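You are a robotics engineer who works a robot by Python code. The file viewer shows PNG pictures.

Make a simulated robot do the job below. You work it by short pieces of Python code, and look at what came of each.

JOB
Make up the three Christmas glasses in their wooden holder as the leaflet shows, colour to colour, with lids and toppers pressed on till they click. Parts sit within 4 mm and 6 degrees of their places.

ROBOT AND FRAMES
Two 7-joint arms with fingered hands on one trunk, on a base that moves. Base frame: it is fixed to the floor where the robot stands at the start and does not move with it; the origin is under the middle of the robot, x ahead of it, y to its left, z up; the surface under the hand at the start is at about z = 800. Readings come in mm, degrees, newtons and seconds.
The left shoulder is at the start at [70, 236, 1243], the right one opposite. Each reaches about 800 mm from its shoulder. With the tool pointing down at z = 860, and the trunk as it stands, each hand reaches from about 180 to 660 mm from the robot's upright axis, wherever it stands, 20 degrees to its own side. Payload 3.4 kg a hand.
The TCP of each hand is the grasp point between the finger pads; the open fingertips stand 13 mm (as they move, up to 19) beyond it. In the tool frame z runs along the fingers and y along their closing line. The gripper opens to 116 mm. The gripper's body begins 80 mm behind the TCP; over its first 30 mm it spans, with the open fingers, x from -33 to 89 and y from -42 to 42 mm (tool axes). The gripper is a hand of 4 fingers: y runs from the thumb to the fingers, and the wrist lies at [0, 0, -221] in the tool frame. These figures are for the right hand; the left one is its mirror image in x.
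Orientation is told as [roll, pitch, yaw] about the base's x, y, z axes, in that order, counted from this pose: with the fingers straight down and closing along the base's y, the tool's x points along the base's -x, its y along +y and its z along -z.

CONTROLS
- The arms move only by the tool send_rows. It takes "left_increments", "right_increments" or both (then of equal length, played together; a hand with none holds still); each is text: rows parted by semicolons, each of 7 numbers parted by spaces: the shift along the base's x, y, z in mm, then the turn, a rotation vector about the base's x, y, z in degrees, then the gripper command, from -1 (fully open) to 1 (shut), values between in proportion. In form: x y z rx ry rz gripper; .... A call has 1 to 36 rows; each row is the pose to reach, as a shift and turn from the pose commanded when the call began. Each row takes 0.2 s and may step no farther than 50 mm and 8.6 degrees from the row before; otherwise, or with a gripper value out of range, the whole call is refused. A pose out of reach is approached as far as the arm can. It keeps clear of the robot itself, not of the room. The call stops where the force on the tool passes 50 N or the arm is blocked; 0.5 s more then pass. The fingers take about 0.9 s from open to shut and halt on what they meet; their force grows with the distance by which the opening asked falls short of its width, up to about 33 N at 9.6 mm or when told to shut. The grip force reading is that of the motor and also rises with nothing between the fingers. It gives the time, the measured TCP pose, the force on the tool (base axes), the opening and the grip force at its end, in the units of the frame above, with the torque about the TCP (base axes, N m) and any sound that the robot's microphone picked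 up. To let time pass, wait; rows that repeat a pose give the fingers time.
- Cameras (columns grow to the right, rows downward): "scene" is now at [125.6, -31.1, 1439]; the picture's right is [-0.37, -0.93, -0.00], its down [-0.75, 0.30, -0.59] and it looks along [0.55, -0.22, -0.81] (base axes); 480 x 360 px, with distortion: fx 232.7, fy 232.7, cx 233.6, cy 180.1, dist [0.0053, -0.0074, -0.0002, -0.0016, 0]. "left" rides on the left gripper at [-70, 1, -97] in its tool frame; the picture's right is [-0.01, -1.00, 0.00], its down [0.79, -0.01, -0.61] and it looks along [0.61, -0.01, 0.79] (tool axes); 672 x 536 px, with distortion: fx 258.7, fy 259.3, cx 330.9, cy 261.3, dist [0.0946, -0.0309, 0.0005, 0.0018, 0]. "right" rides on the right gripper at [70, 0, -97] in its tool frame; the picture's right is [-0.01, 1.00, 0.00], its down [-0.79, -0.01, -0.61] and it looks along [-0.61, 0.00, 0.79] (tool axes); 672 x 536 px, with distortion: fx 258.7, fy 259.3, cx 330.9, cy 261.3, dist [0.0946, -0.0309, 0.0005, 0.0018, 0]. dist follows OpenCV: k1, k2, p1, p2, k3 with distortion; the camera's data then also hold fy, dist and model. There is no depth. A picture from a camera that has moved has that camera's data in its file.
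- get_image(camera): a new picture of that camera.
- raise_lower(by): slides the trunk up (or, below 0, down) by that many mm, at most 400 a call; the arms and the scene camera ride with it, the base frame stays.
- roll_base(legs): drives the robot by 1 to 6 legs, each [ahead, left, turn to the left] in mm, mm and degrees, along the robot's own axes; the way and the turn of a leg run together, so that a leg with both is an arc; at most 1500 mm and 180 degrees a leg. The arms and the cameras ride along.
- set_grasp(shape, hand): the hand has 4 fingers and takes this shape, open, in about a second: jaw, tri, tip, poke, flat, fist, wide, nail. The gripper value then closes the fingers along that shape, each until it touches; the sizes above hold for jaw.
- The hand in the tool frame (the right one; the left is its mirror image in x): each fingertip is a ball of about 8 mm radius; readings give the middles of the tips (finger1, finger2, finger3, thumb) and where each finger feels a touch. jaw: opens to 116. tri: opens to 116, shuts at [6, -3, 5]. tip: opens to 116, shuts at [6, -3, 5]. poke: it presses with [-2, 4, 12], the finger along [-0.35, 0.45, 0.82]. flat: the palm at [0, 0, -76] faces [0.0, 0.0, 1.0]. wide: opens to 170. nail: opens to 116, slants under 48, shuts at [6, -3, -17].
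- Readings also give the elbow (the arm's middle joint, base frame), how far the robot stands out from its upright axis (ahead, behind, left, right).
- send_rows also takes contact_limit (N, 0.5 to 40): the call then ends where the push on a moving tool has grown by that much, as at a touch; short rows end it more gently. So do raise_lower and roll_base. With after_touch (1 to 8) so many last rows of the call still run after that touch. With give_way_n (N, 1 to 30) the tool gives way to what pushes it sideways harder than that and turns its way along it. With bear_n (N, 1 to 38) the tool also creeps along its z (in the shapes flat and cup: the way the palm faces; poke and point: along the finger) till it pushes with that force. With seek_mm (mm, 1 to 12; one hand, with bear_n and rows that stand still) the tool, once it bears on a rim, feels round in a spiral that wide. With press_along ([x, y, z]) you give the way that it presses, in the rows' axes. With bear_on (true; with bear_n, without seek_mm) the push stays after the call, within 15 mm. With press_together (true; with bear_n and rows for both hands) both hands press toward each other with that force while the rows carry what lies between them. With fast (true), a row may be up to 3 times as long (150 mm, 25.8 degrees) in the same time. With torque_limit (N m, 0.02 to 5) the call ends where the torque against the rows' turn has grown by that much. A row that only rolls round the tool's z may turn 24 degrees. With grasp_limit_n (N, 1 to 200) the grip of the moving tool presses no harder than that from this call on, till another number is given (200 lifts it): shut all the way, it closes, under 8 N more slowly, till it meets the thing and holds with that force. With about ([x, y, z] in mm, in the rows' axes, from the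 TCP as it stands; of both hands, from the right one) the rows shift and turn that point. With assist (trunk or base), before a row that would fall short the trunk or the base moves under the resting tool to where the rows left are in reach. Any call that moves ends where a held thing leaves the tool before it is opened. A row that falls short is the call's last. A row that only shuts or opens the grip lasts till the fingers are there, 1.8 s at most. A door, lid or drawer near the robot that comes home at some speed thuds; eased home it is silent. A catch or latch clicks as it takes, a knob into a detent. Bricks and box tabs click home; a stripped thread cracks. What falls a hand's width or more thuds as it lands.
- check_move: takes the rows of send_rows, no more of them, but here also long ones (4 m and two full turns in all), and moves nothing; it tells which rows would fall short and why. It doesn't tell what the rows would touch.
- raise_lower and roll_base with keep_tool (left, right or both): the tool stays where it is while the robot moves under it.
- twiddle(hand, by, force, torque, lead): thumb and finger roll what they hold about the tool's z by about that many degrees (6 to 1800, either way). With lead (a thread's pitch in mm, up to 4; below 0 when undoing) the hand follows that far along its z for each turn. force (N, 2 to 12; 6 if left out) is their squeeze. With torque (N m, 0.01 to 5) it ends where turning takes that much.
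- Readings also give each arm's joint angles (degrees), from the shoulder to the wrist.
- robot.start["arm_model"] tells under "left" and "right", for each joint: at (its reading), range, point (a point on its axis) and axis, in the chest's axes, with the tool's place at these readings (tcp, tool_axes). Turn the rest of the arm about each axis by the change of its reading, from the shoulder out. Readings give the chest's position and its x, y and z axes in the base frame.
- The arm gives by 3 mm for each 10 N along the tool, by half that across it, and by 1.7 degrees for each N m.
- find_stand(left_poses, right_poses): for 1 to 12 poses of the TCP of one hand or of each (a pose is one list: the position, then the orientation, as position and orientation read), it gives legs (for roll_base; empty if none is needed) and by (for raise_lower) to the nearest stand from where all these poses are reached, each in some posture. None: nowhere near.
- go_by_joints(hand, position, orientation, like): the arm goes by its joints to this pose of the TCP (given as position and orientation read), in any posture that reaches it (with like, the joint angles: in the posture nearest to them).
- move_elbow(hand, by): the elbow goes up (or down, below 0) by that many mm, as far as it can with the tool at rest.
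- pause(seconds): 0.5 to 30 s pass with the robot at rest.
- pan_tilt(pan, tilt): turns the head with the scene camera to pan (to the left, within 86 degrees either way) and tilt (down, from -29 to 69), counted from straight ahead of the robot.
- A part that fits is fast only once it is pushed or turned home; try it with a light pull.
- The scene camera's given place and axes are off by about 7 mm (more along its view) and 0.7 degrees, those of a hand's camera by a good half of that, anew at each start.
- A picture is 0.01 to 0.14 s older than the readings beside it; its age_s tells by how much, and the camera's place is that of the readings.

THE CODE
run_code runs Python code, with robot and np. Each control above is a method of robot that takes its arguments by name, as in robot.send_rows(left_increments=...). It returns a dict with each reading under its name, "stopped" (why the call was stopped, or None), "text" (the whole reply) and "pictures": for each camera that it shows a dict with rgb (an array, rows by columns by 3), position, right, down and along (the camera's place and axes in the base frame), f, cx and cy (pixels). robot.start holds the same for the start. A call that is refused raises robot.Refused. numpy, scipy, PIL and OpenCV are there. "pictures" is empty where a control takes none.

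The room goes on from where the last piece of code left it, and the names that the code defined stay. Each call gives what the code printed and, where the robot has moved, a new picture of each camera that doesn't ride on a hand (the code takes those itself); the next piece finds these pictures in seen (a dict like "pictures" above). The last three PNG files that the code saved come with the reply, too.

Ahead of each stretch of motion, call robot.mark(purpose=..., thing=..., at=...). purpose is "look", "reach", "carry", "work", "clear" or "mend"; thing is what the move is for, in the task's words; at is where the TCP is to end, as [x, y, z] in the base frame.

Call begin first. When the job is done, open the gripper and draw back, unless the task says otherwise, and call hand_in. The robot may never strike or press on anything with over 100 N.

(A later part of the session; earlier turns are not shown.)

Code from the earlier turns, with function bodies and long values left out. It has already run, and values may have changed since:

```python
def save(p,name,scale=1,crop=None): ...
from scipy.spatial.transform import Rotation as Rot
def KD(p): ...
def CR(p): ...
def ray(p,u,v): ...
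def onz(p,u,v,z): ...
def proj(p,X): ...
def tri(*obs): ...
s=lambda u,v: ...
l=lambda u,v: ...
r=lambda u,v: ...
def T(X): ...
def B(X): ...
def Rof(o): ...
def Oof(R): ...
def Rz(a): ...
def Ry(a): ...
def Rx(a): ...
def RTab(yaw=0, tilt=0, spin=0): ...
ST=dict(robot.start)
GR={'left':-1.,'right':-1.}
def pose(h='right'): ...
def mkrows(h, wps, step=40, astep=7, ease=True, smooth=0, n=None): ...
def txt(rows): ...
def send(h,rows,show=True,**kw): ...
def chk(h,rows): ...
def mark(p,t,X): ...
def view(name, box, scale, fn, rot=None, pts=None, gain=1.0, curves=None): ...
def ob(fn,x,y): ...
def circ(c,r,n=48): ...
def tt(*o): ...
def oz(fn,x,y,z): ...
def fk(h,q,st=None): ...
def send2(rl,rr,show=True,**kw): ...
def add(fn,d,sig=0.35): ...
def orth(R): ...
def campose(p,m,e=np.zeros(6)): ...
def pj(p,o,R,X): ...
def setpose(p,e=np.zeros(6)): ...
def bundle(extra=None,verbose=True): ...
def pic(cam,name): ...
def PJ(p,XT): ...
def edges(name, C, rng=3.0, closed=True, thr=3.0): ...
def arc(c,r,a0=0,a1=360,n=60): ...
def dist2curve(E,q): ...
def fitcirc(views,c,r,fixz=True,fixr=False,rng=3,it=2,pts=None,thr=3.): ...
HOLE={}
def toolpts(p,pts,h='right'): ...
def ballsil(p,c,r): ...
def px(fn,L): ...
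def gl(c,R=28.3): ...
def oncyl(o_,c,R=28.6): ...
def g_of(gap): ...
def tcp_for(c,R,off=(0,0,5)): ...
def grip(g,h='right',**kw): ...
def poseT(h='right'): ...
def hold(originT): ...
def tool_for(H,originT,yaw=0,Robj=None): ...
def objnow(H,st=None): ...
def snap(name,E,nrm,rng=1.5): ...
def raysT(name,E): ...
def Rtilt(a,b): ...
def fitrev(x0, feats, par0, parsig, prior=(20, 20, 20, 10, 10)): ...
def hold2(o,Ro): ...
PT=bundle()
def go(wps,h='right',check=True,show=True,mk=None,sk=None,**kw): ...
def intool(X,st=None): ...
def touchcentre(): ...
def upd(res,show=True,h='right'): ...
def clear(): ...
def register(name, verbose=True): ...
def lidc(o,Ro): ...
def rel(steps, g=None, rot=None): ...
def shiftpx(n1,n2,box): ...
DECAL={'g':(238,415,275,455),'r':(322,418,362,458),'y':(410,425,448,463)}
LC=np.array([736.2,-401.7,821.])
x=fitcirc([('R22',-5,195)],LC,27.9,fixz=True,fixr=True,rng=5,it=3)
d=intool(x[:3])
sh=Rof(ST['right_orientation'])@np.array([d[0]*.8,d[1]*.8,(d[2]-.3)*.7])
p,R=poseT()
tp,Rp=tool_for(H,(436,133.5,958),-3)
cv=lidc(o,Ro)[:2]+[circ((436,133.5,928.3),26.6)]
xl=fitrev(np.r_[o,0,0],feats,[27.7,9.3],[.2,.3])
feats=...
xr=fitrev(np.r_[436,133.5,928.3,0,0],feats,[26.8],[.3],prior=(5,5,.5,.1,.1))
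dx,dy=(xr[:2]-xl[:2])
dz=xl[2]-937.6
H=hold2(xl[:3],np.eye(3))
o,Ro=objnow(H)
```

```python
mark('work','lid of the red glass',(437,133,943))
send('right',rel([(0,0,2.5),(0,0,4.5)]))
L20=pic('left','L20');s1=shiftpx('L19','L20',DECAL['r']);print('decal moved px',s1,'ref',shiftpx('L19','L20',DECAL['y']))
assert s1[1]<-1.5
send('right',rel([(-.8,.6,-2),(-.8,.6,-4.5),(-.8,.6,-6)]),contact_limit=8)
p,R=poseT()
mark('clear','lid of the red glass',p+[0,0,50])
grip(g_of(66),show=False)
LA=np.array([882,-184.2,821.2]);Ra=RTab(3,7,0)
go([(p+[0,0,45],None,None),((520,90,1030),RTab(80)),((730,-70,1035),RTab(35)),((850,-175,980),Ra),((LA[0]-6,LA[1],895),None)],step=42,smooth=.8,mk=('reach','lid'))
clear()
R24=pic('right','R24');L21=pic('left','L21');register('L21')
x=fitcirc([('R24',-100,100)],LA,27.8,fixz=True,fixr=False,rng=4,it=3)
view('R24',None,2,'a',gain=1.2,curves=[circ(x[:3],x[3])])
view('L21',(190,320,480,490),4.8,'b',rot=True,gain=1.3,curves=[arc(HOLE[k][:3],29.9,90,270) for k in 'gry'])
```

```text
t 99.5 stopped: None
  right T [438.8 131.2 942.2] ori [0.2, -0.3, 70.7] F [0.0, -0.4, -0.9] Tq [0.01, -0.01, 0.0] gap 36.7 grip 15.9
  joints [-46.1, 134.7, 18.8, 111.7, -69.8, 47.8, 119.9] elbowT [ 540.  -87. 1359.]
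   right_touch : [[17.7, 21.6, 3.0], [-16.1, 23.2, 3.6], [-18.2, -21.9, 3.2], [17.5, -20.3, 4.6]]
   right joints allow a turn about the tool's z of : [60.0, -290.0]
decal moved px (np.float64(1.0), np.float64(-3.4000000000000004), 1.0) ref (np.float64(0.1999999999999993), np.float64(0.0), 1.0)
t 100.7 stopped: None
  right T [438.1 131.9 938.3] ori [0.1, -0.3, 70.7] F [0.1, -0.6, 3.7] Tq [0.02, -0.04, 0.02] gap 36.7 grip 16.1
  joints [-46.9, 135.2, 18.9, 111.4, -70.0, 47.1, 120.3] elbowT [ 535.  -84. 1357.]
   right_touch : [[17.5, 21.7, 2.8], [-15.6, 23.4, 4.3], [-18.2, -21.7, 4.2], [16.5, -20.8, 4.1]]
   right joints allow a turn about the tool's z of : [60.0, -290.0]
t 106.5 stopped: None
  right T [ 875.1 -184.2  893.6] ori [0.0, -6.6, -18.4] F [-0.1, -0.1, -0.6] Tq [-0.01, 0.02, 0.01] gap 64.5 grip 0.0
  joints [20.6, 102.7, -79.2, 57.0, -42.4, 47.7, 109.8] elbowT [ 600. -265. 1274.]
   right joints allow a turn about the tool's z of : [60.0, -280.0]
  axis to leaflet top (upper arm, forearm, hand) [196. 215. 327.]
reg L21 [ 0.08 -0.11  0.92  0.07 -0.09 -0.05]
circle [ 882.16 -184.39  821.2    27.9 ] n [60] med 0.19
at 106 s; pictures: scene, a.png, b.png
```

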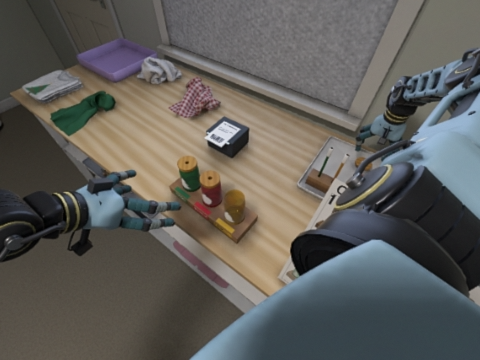

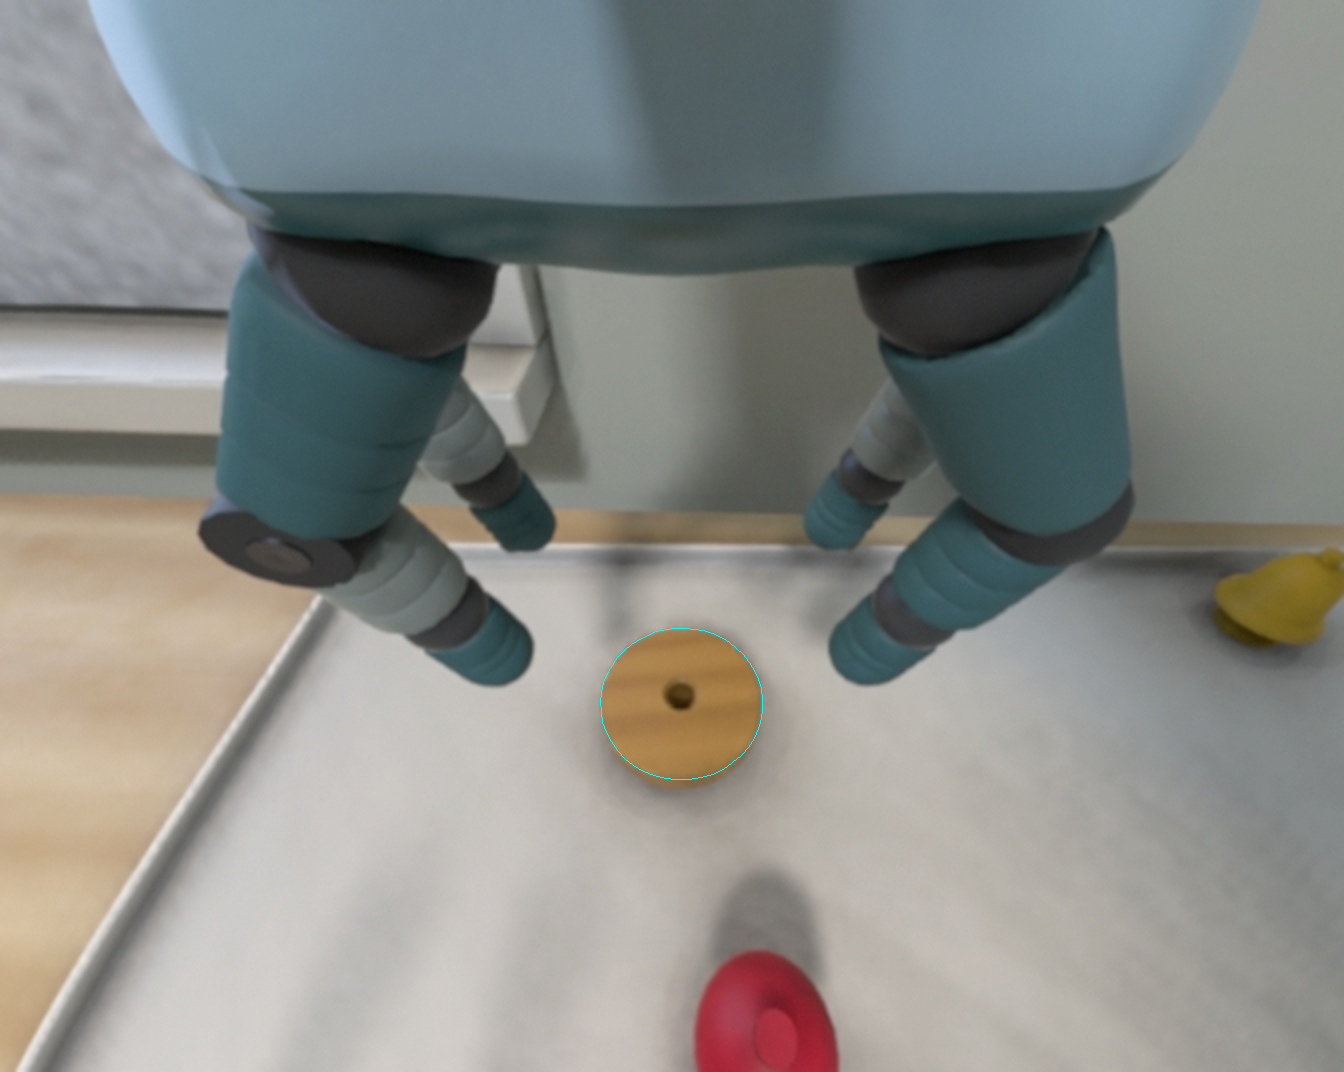

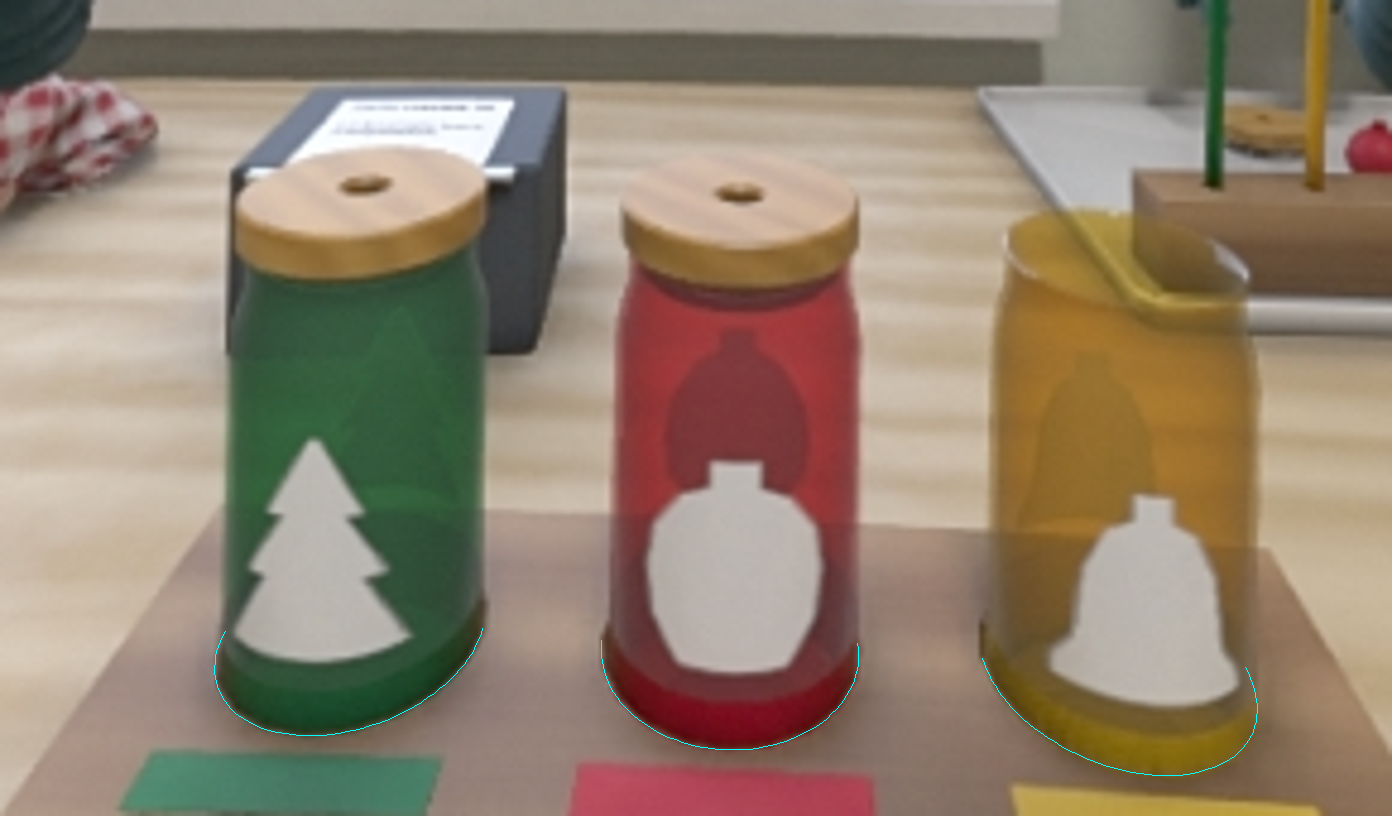

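```python
Ra=RTab(3,6.3,0)
tg=tcp_for((882.1,-184.3,817),Ra)
go([(tg,Ra,None)],step=22,mk=('reach','lid'))
clear()
R25=pic('right','R25');x=fitcirc([('R25',-100,100)],LA,27.9,fixz=True,fixr=True,rng=5,it=3);d=intool(x[:3]-[0,0,4.5])-[0,0,4.6];print(d)
view('R25',(130,130,550,480),3,'c',gain=1.2,curves=[circ(x[:3],x[3])])
assert np.hypot(*d[:2])<4 and abs(d[2])<2.5
sh=Rof(ST['right_orientation'])@(d*.8)
send('right',np.array([np.r_[sh,0,0,0,g_of(60)],np.r_[sh,0,0,0,1]]),grasp_limit_n=16);print(ST['right_fingertips'],touchcentre())
assert len(ST['right_touch'])>=3 and 32<ST['right_finger_gap']<45
p,R=poseT();H=hold2(p+R@np.array([0,.5,.5]),Rtilt(0,-3))
tp,Rp=tool_for(H,(431.8,44.8,958),88)
go([(p+[-2,0,25],None),(p+[-20,15,160],None),((750,-70,1035),None),((620,10,1040),None),((470,40,1020),Rp),(tp+[3,0,35],None),(tp,None)],step=42,smooth=.9,mk=('carry','lid'))
R26=pic('right','R26');L22=pic('left','L22');register('L22');register('R26')
o,Ro=objnow(H);print(o,Rot.from_matrix(Ro).as_euler('xyz',degrees=True),touchcentre())
cv=lidc(o,Ro)[:2]+[circ((431.8,44.8,928.3),26.6)]
view('L22',(365,310,485,405),10,'a',rot=True,gain=1.3,curves=cv)
view('R26',(240,220,450,430),5,'b',gain=1.2,curves=cv)
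```

```text
t 107.9 stopped: None
  right T [ 882.8 -183.8  820.9] ori [0.0, -6.4, -18.6] F [0.2, 0.4, -0.9] Tq [-0.02, -0.03, 0.02] gap 64.5 grip 0.1
  joints [19.2, 87.4, -81.1, 39.7, -37.7, 47.1, 103.4] elbowT [ 605. -242. 1204.]
   right joints allow a turn about the tool's z of : [70.0, -270.0]
  axis to leaflet top (upper arm, forearm, hand) [146. 158. 332.]
circle [ 884.74 -184.3   821.2    27.9 ] n [58] med 0.2
[-1.39 -0.55 -0.22]
t 110.0 stopped: None
  right T [ 884.2 -185.3  820.7] ori [0.0, -6.5, -18.6] F [0.2, 1.1, 0.2] Tq [-0.03, 0.01, -0.02] gap 41.0 grip 16.0
  joints [19.3, 87.0, -81.0, 38.7, -37.7, 47.4, 103.1] elbowT [ 603. -237. 1202.]
   right_touch : [[15.8, 23.8, 4.2], [-15.4, 23.6, 2.8], [-14.5, -21.8, 4.4], [17.2, -23.4, 4.9]]
   right joints allow a turn about the tool's z of : [70.0, -270.0]
[[19.5, 27.9, 3.9], [-19.5, 26.5, 3.4], [-18.9, -26.2, 4.0], [18.7, -27.7, 3.8]] (array([0.98, 0.37]), np.float64(33.189486181978666))
t 116.8 stopped: None
  right T [431.9  43.9 958. ] ori [0.5, -3.8, 69.5] F [0.6, -0.5, 0.7] Tq [0.01, -0.01, 0.03] gap 40.8 grip 15.8
  joints [-21.7, 125.8, -1.9, 135.2, -85.3, 45.2, 132.3] elbowT [ 562. -167. 1381.]
   right_touch : [[16.8, 23.1, 3.6], [-15.4, 22.1, 3.3], [-14.8, -21.7, 4.4], [17.6, -23.0, 3.8]]
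   right joints allow a turn about the tool's z of : [40.0, -300.0]
reg L22 [ 0.01 -0.14  0.75  0.06 -0.08 -0.05]
reg R26 [-0.1   0.09  0.93 -0.03 -0.06  0.01]
[431.35  43.93 957.51] [ 0.37 -0.28 88.13] (array([ 2.42, -0.13]), np.float64(32.95458633611243))
at 117 s; pictures: scene, c.png, a.png, b.png
```

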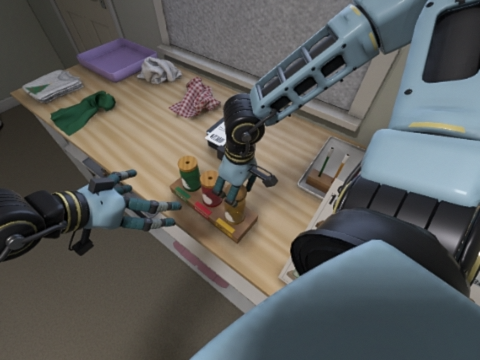

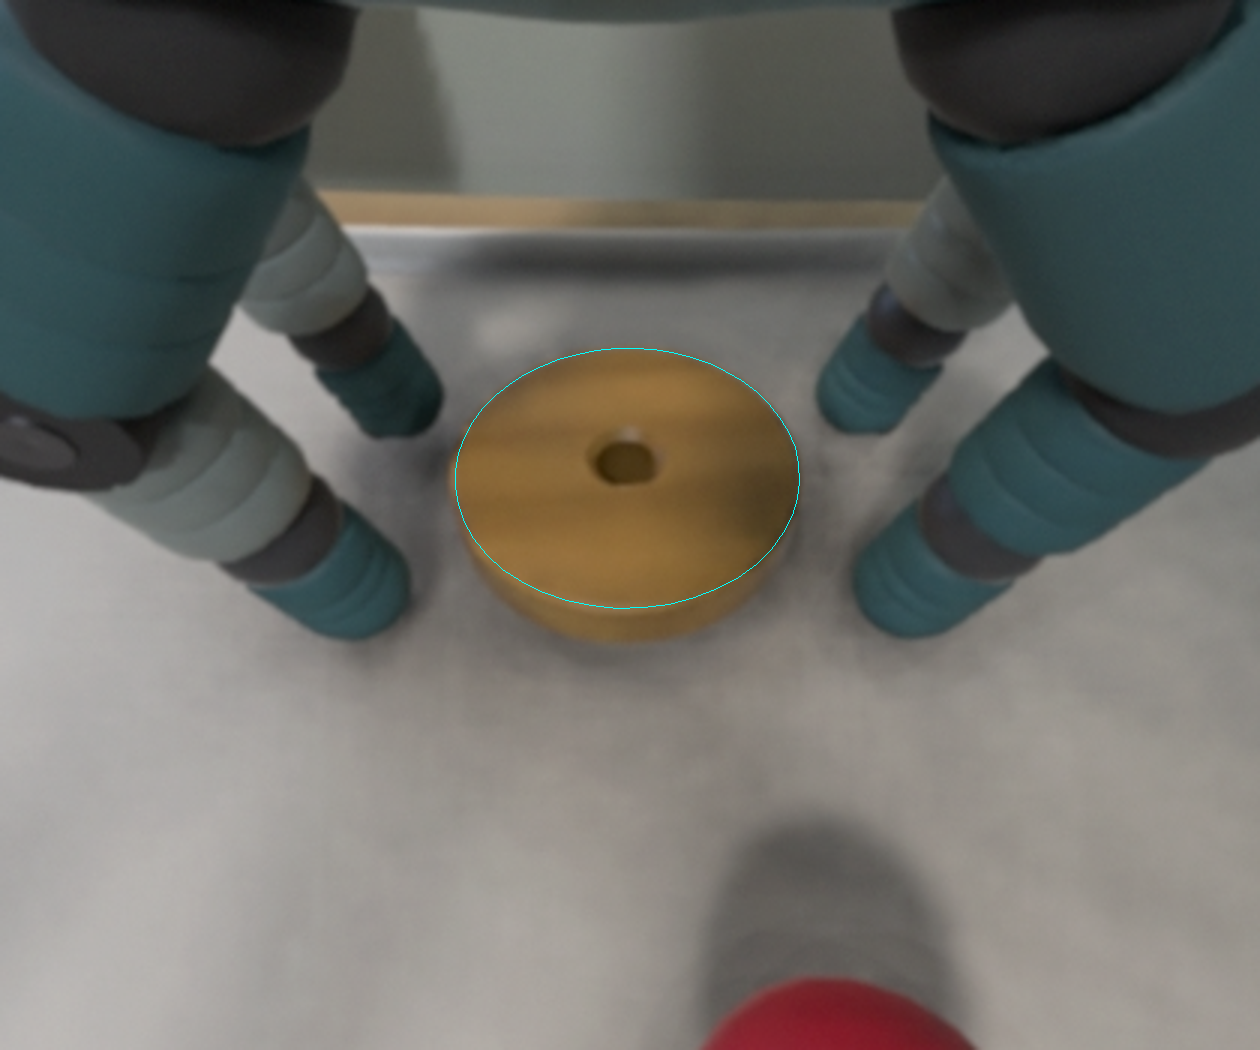

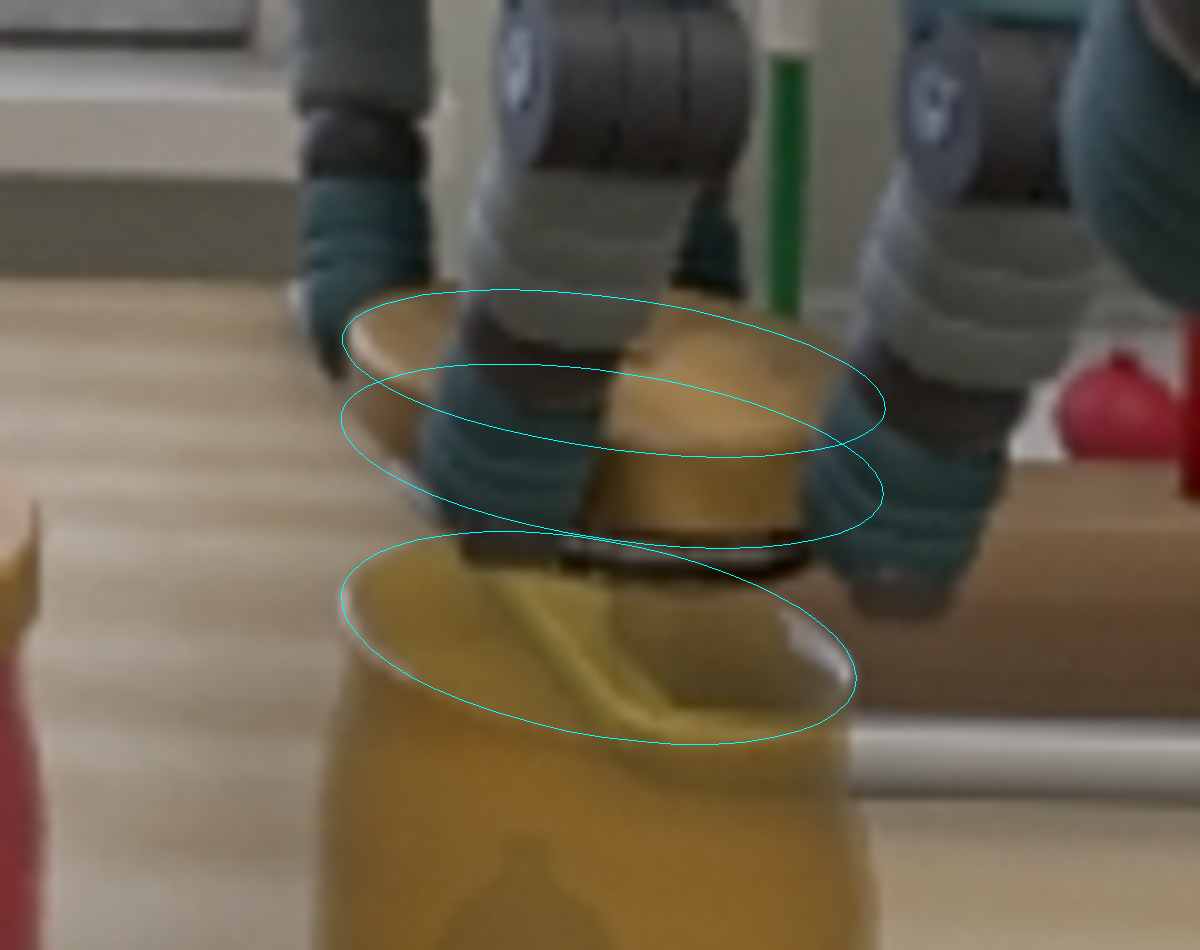

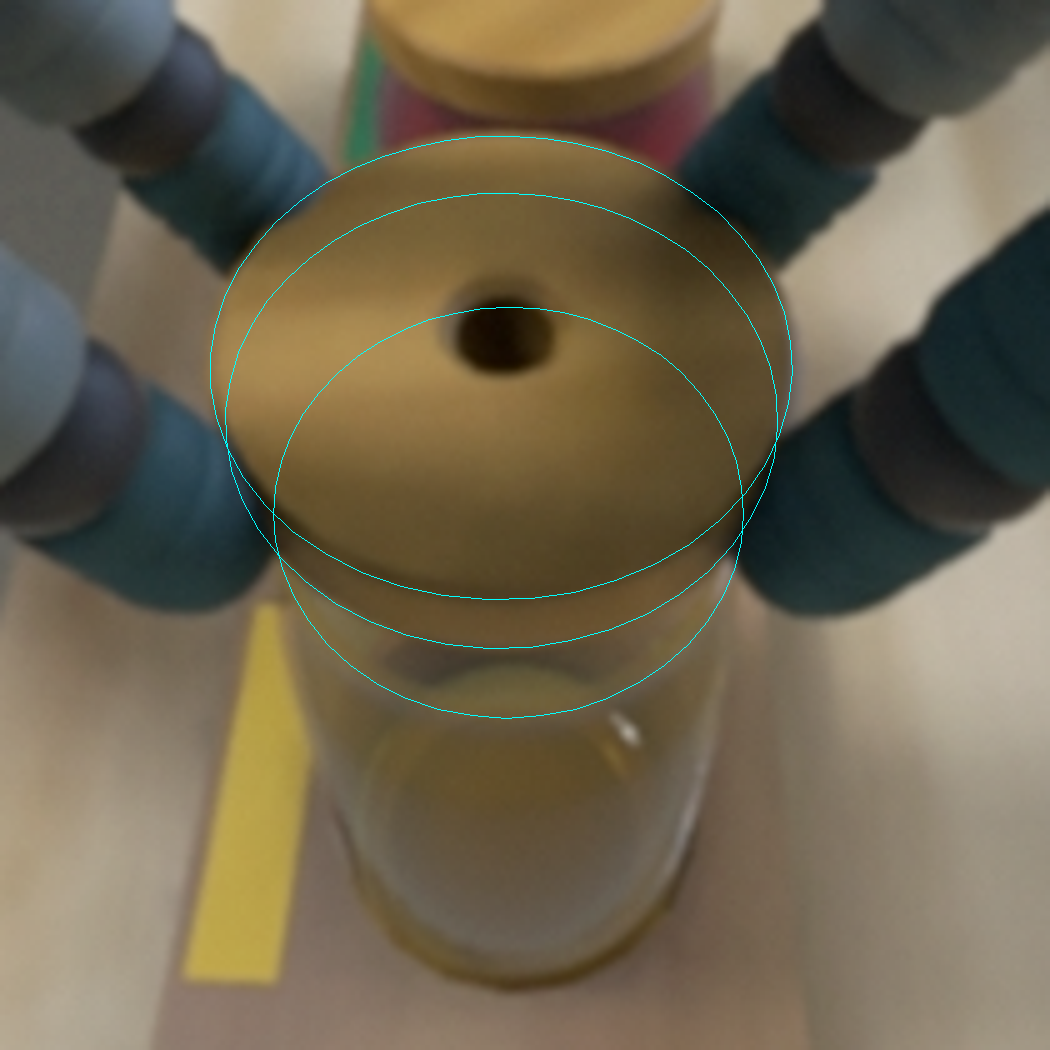

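```python
view('L22',(385,325,465,395),15,'a',rot=True,gain=1.4)
view('R26',(260,230,420,380),7,'b',gain=1.5)
```

```text
at 117 s; pictures: a.png, b.png
```

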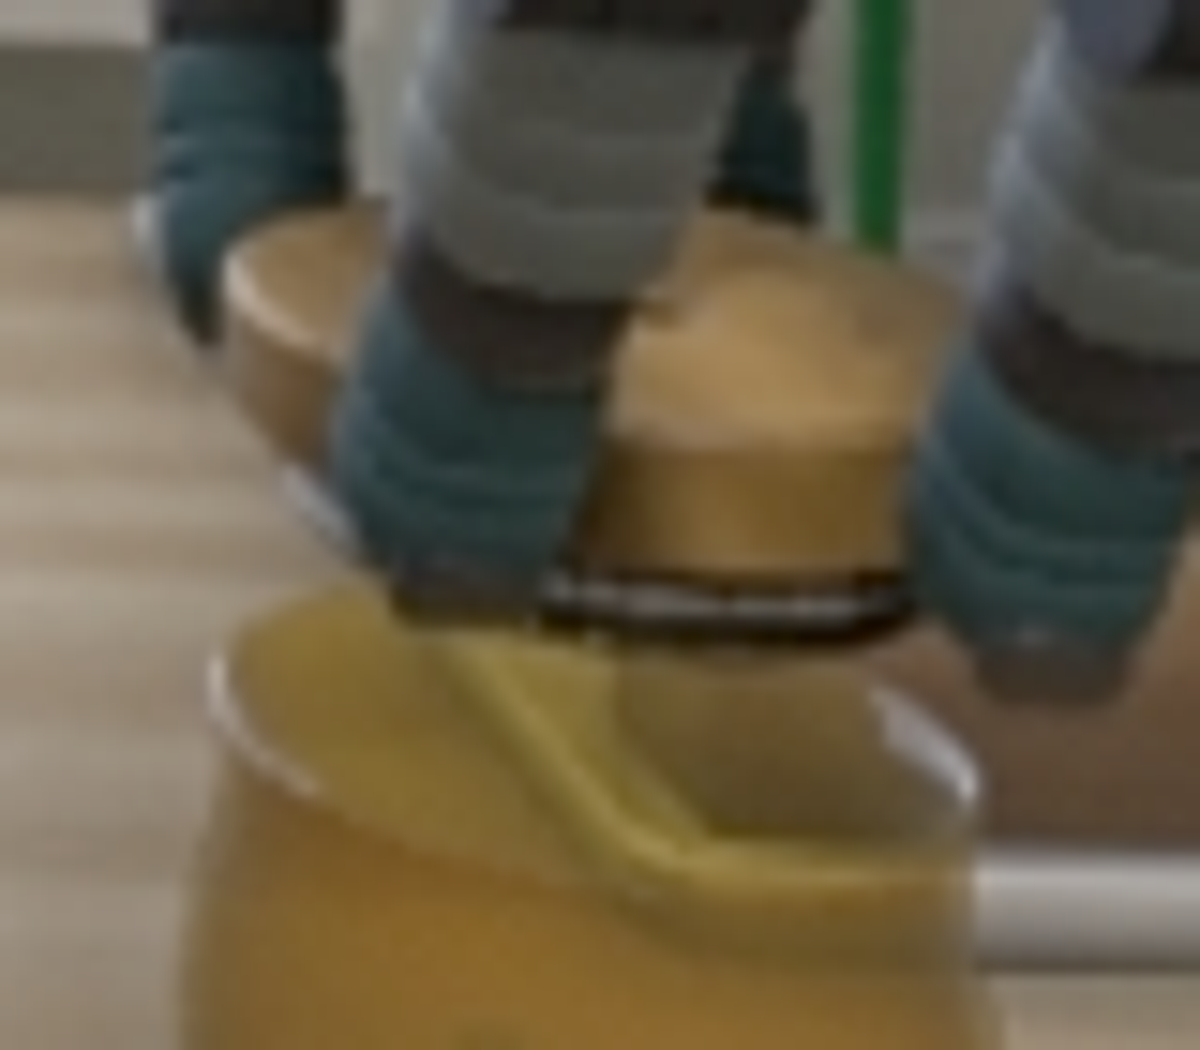

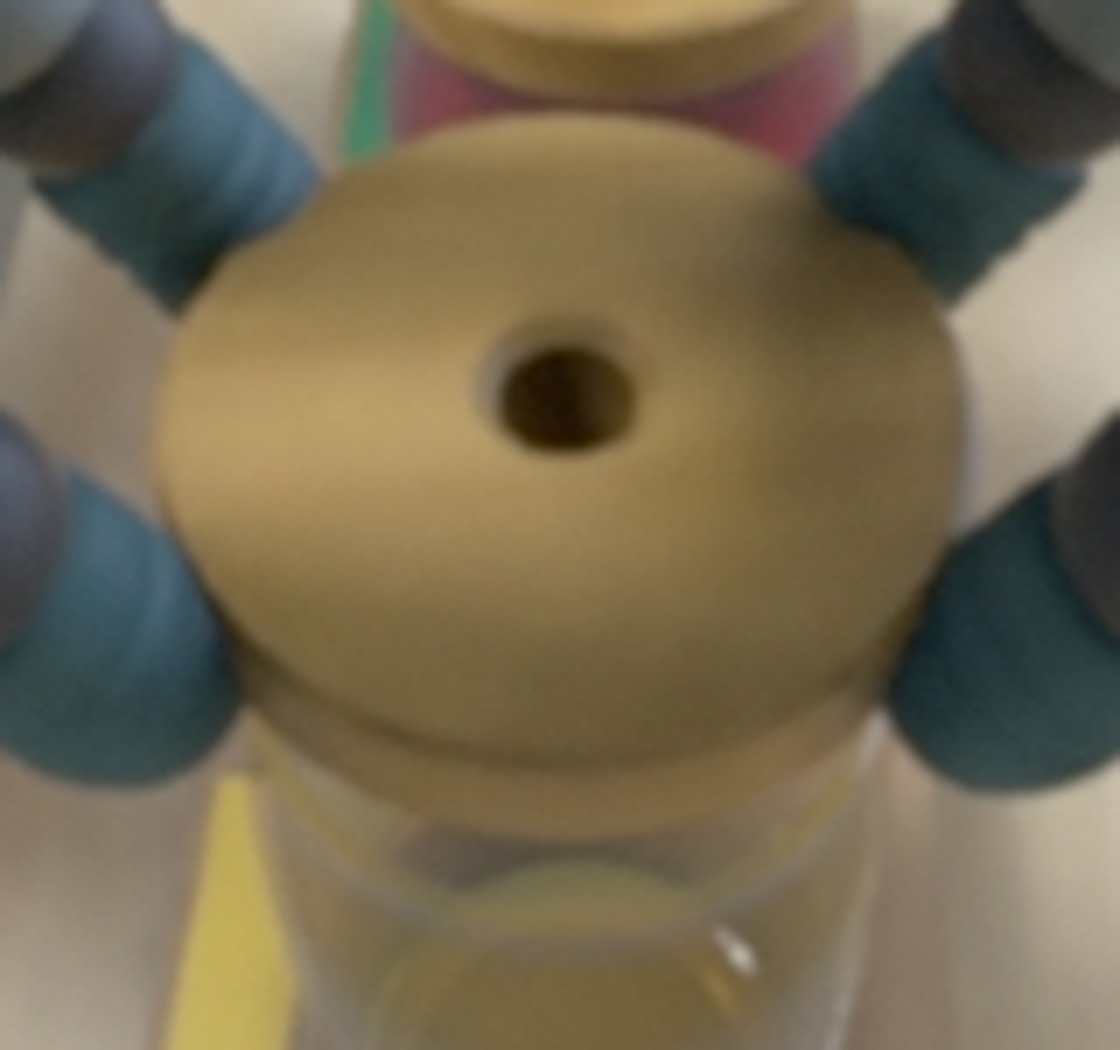

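```python
feats=[('c',px('b',[(350,168),(450,127),(570,111),(690,125),(780,161),(955,345),(973,440),(154,440),(162,375),(400,742),(560,771),(720,745)]),lambda q:(0,q[0])),
('c',px('b',[(400,810),(560,840),(720,812)]),lambda q:(-q[1],q[0])),
('p',px('b',[(563,387)]),lambda q:0),
('c',px('a',[(222,275),(270,222),(370,200),(740,212),(880,255),(320,358),(650,442),(780,450),(880,447)]),lambda q:(0,q[0])),
('c',px('a',[(270,440),(620,566),(760,577),(880,570)]),lambda q:(-q[1],q[0]))]
xl=fitrev(np.r_[o,0,0],feats,[27.7,9.3],[.2,.3])
feats=[('c',px('b',[(330,870),(440,932),(570,955),(700,930),(800,862)]),lambda q:(0,q[0]-.5)),
('s',px('b',[(265,830),(300,970),(884,820),(852,990)]),lambda q:28.8),
('c',px('a',[(205,680),(983,795),(320,800),(500,872),(300,590)]),lambda q:(0,q[0])),('s',px('a',[(180,1020),(1008,1045)]),lambda q:28.8)]
xr=fitrev(np.r_[431.8,44.8,928.2,0,0],feats,[26.8],[.3],prior=(5,5,.5,.1,.1))
print(xr[:2]-xl[:2])
assert np.hypot(*(xr[:2]-xl[:2]))<5 and np.hypot(*xl[3:5])<5
H=hold2(xl[:3],Rtilt(*xl[3:5]))
t1,Rp=tool_for(H,(xr[0],xr[1],951));t2,_=tool_for(H,(xr[0],xr[1],933.5))
go([(t1,Rp),(t2,None)],step=3,astep=1.5,ease=False,mk=('work','lid of the yellow glass'),sk=dict(contact_limit=9))
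o,Ro=objnow(H);print(o)
L23=pic('left','L23');register('L23',False);view('L23',(365,320,485,415),10,'a',rot=True,gain=1.4,curves=lidc(o,Ro)[:2])
```

```text
fit [431.44  43.19 958.86   0.55  -0.44  27.8    9.01] sd [0.1  0.15 0.17 0.37 0.42 0.09 0.22] rms 0.33
fit [431.86  44.46 927.74   0.06  -0.06  27.7 ] sd [0.18 0.19 0.28 0.12 0.11 0.21] rms 0.82
[0.42 1.27]
t 119.6 stopped: stopped in row 9 (right hand): the force on the tool changed by as much as was asked; the commanded pose now lies on the row's line, as far along as the tool got
  right T [432.3  47.6 937.7] ori [0.5, -3.2, 69.5] F [-0.2, 0.4, 1.9] Tq [0.06, -0.05, 0.0] gap 40.3 grip 15.4
  joints [-29.0, 126.2, 1.1, 132.7, -87.9, 43.2, 134.1] elbowT [ 560. -145. 1372.]
   right_touch : [[16.9, 22.5, 3.7], [-15.1, 21.6, 4.6], [-14.5, -21.4, 3.7], [16.4, -23.8, 3.7]]
   right joints allow a turn about the tool's z of : [40.0, -300.0]
   heard : snap
   stopped in row 9 (right hand) : the force on the tool changed by as much as was asked; the commanded pose now lies on the row's line, as far along as the tool got
[431.91  46.93 938.56]
at 120 s; pictures: scene, a.png
```

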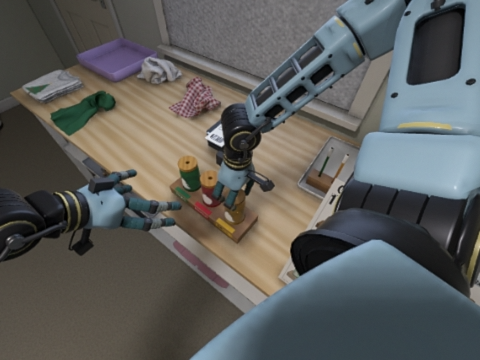

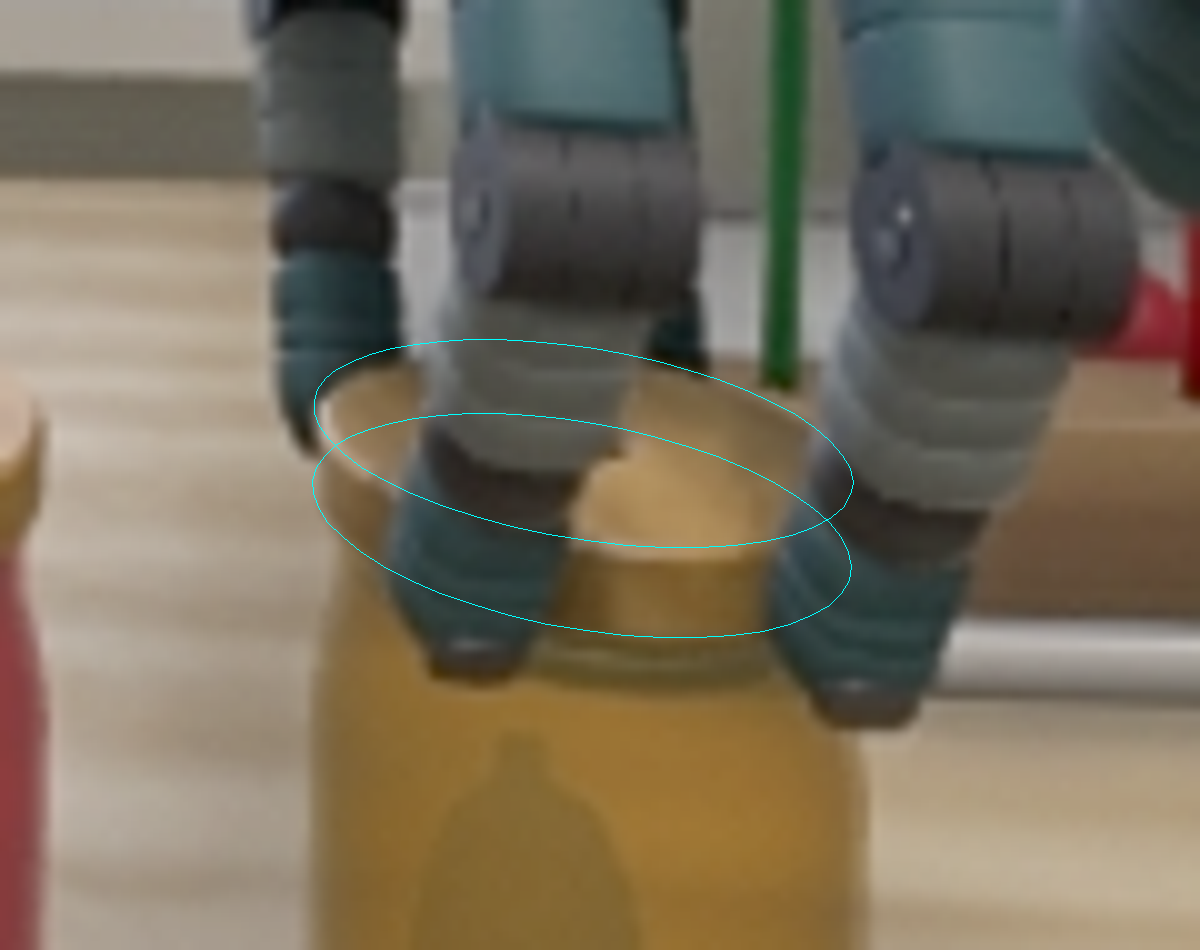

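```python
mark('work','lid of the yellow glass',(432,47,942))
send('right',rel([(0,-.5,2.5),(0,-1,4.5)]))
L24=pic('left','L24');s1=shiftpx('L23','L24',DECAL['y']);print('decal moved px',s1,'ref',shiftpx('L23','L24',DECAL['g']))
assert s1[1]<-1.5
send('right',rel([(.2,0,-2),(.2,0,-4.5),(.2,0,-6)]),contact_limit=8)
p,R=poseT()
mark('clear','lid of the yellow glass',p+[0,0,50])
grip(g_of(66),show=False)
SG=np.array([710.4,-86.9,968.5])
go([(p+[0,0,45],None,None),((520,20,1030),RTab(90)),((690,-75,1040),None),((SG[0],SG[1],1020),None)],step=42,smooth=.8,mk=('reach','green straw'))
res=upd(robot.set_grasp(shape='tri',hand='right'));GR['right']=-1.
print(res['text'])
R27=pic('right','R27');L25=pic('left','L25');register('L25')
view('R27',None,2,'a',gain=1.2,curves=[ballsil(R27,c,8) for c in toolpts(R27,ST['right_fingertips'])],pts=[PT[k] for k in('sgt','syt','srt')])
view('L25',(190,240,520,490),4.2,'b',rot=True,gain=1.3,curves=[arc(HOLE[k][:3],29.9,90,270) for k in 'gry'])
```

```text
t 121.5 stopped: None
  right T [432.3  44.7 942. ] ori [0.7, -3.3, 69.5] F [0.5, 0.6, -2.0] Tq [0.05, -0.09, 0.0] gap 40.3 grip 16.5
  joints [-27.4, 126.0, 0.3, 133.5, -87.6, 43.6, 133.9] elbowT [ 561. -151. 1372.]
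   right_touch : [[17.0, 23.6, 4.8], [-15.2, 21.2, 3.8], [-16.1, -21.6, 3.8], [17.0, -24.3, 4.1]]
   right joints allow a turn about the tool's z of : [40.0, -300.0]
decal moved px (np.float64(1.8000000000000007), np.float64(-3.2), 1.0) ref (np.float64(0.0), np.float64(0.1999999999999993), 1.0)
t 122.7 stopped: None
  right T [430.6  45.4 937.2] ori [0.6, -3.3, 69.5] F [-0.3, 0.8, 3.5] Tq [0.08, -0.11, 0.02] gap 40.8 grip 15.8
  joints [-28.7, 126.1, 0.7, 133.1, -88.4, 43.1, 134.5] elbowT [ 564. -147. 1369.]
   right_touch : [[17.5, 22.5, 4.0], [-14.9, 22.1, 4.7], [-14.7, -22.3, 4.1], [16.5, -23.6, 4.5]]
   right joints allow a turn about the tool's z of : [40.0, -300.0]
t 126.6 stopped: None
  right T [ 707.7  -87.5 1020.8] ori [0.4, -0.3, 68.8] F [0.1, -0.6, -0.7] Tq [-0.05, -0.02, -0.02] gap 65.1 grip 0.0
  joints [27.9, 128.8, -61.0, 104.4, -58.7, 59.8, 58.9] elbowT [ 549. -311. 1385.]
   right joints allow a turn about the tool's z of : [140.0, -240.0]
t 127.5 stopped: None
  right T [ 708.1  -87.6 1020.9] ori [0.2, -0.2, 68.7] F [-0.4, 0.1, -0.6] Tq [0.03, 0.01, -0.02] gap 115.2 grip 0.1
  joints [27.8, 128.9, -60.9, 104.4, -58.8, 59.7, 59.1] elbowT [ 549. -311. 1385.]
t: 127.5
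left_position: [303.1, 29.9, 1041.0]
left_orientation: [0.3, 49.7, 158.7]
left_force: [0.3, -0.3, -0.4]
left_wrist_torque: [0.02, -0.01, -0.02]
left_finger_gap: 115.7
left_finger_force: 0.1
left_shape: jaw
left_fingertips: [[-18.6, 66.1, 5.3], [18.7, 65.8, 5.6], [19.5, -66.2, 5.1], [-19.4, -65.9, 5.1]]
left_joint angles: [69.9, 26.6, -79.9, 109.0, -103.8, 46.6, 86.3]
left_elbow: [-152.2, 162.9, 1159.1]
right_position: [627.3, -339.9, 1020.9]
right_orientation: [0.2, -0.2, 68.7]
right_force: [-0.4, 0.1, -0.6]
right_wrist_torque: [0.03, 0.01, -0.02]
right_finger_gap: 115.2
right_finger_force: 0.1
right_shape: tri
right_fingertips: [[19.0, 65.8, 5.0], [-19.7, 66.4, 5.4], [-19.0, -65.3, 4.4], [19.8, -66.5, 5.2]]
right_joint angles: [27.8, 128.9, -60.9, 104.4, -58.8, 59.7, 59.1]
right_elbow: [397.8, -489.5, 1384.8]
trunk travel left (down, up): [-749.0, 191.0]
robot x, y, heading: [-15.1, -273.8, 61.2]
stands out: [496.0, 263.0, 392.0, 672.0]
chest position: [-11.6, -271.7, 1242.0]
chest axes: [[0.4853, 0.8743, -0.0018], [-0.8743, 0.4853, 0.0016], [0.0023, 0.0008, 1.0]]
head pan, tilt: [-44.9, 51.9]
reg L25 [-0.02 -0.12  0.73  0.05 -0.06 -0.05]
at 127 s; pictures: scene, a.png, b.png
```

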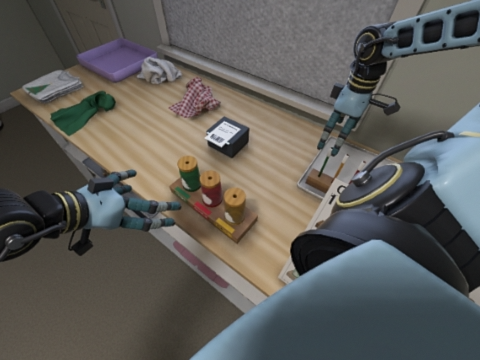

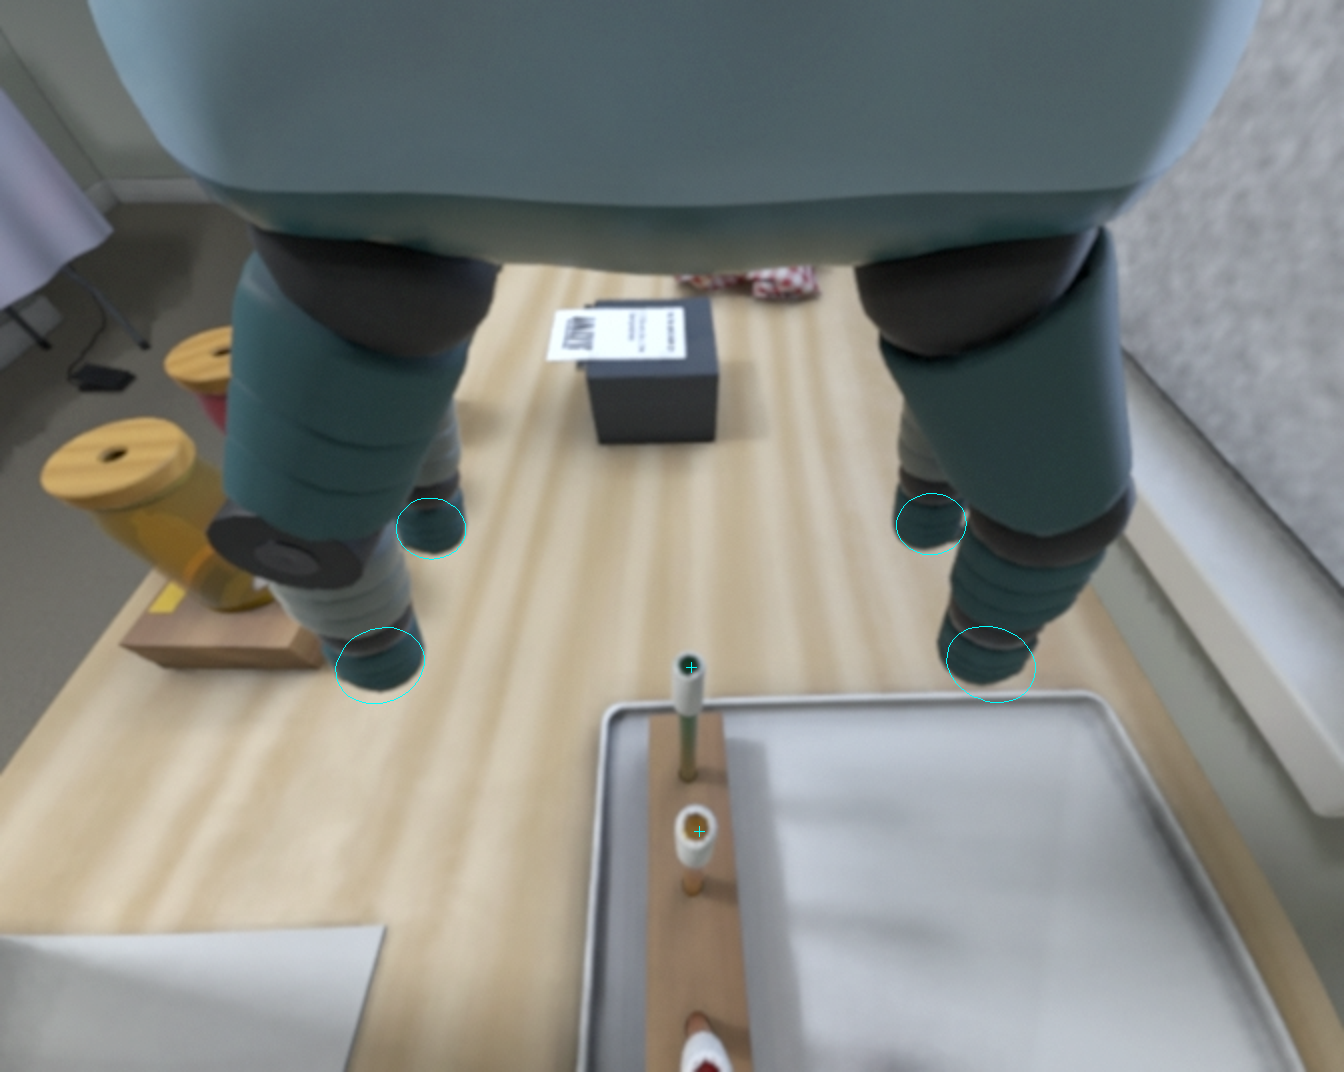

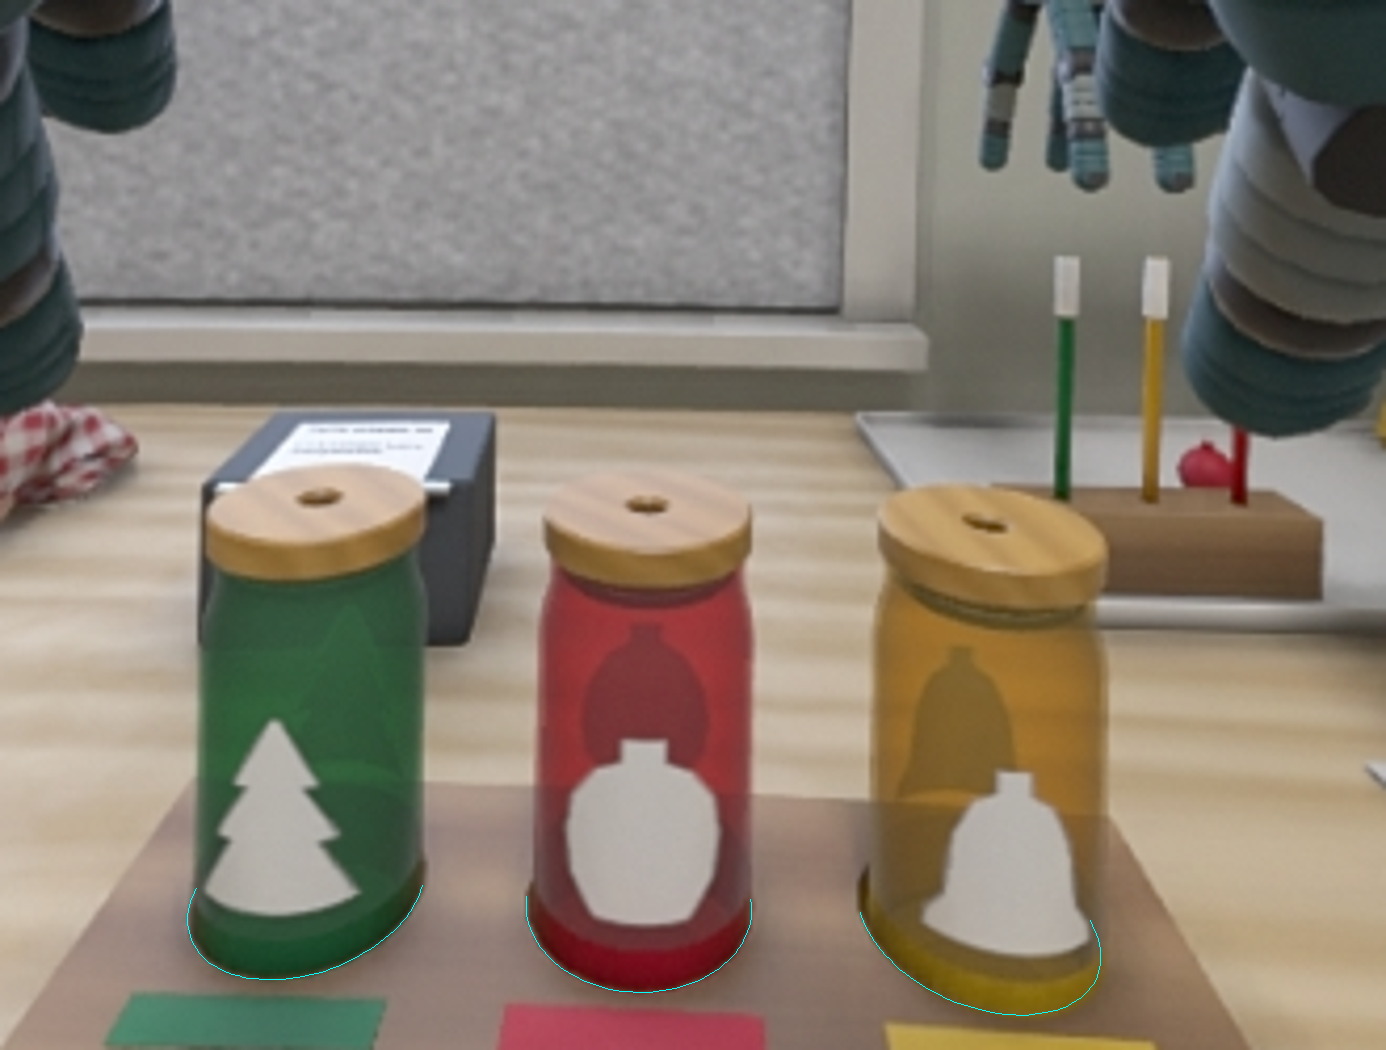

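```python
Rs=RTab(90)
tg=tcp_for((SG[0]-.3,SG[1]+.2,955),Rs,(6,-3,5))
go([(tg+[0,0,28],Rs,g_of(50)),(tg,None,g_of(40))],step=14,mk=('reach','green straw'))
print(ST['right_fingertips'])
R28=pic('right','R28');L26=pic('left','L26')
view('R28',(130,130,550,480),3,'a',gain=1.2,curves=[ballsil(R28,c,8) for c in toolpts(R28,ST['right_fingertips'])],pts=[PT[k] for k in('sgt','syt')])
view('L26',(400,255,500,365),9,'b',rot=True,gain=1.3)
print(intool(SG))
```

```text
t 129.2 stopped: None
  right T [707.7 -80.8 957.4] ori [0.0, 0.2, 68.8] F [-0.3, 0.3, -0.3] Tq [0.01, 0.04, 0.01] gap 34.9 grip 0.0
  joints [23.1, 121.5, -63.5, 102.8, -63.5, 51.8, 62.4] elbowT [ 568. -286. 1357.]
   right joints allow a turn about the tool's z of : [160.0, -240.0]
[[18.6, 22.8, 3.0], [-19.1, 22.0, 3.3], [-19.2, -22.2, 3.3], [19.6, -22.8, 3.6]]
[  6.19  -2.72 -11.08]
at 129 s; pictures: scene, a.png, b.png
```

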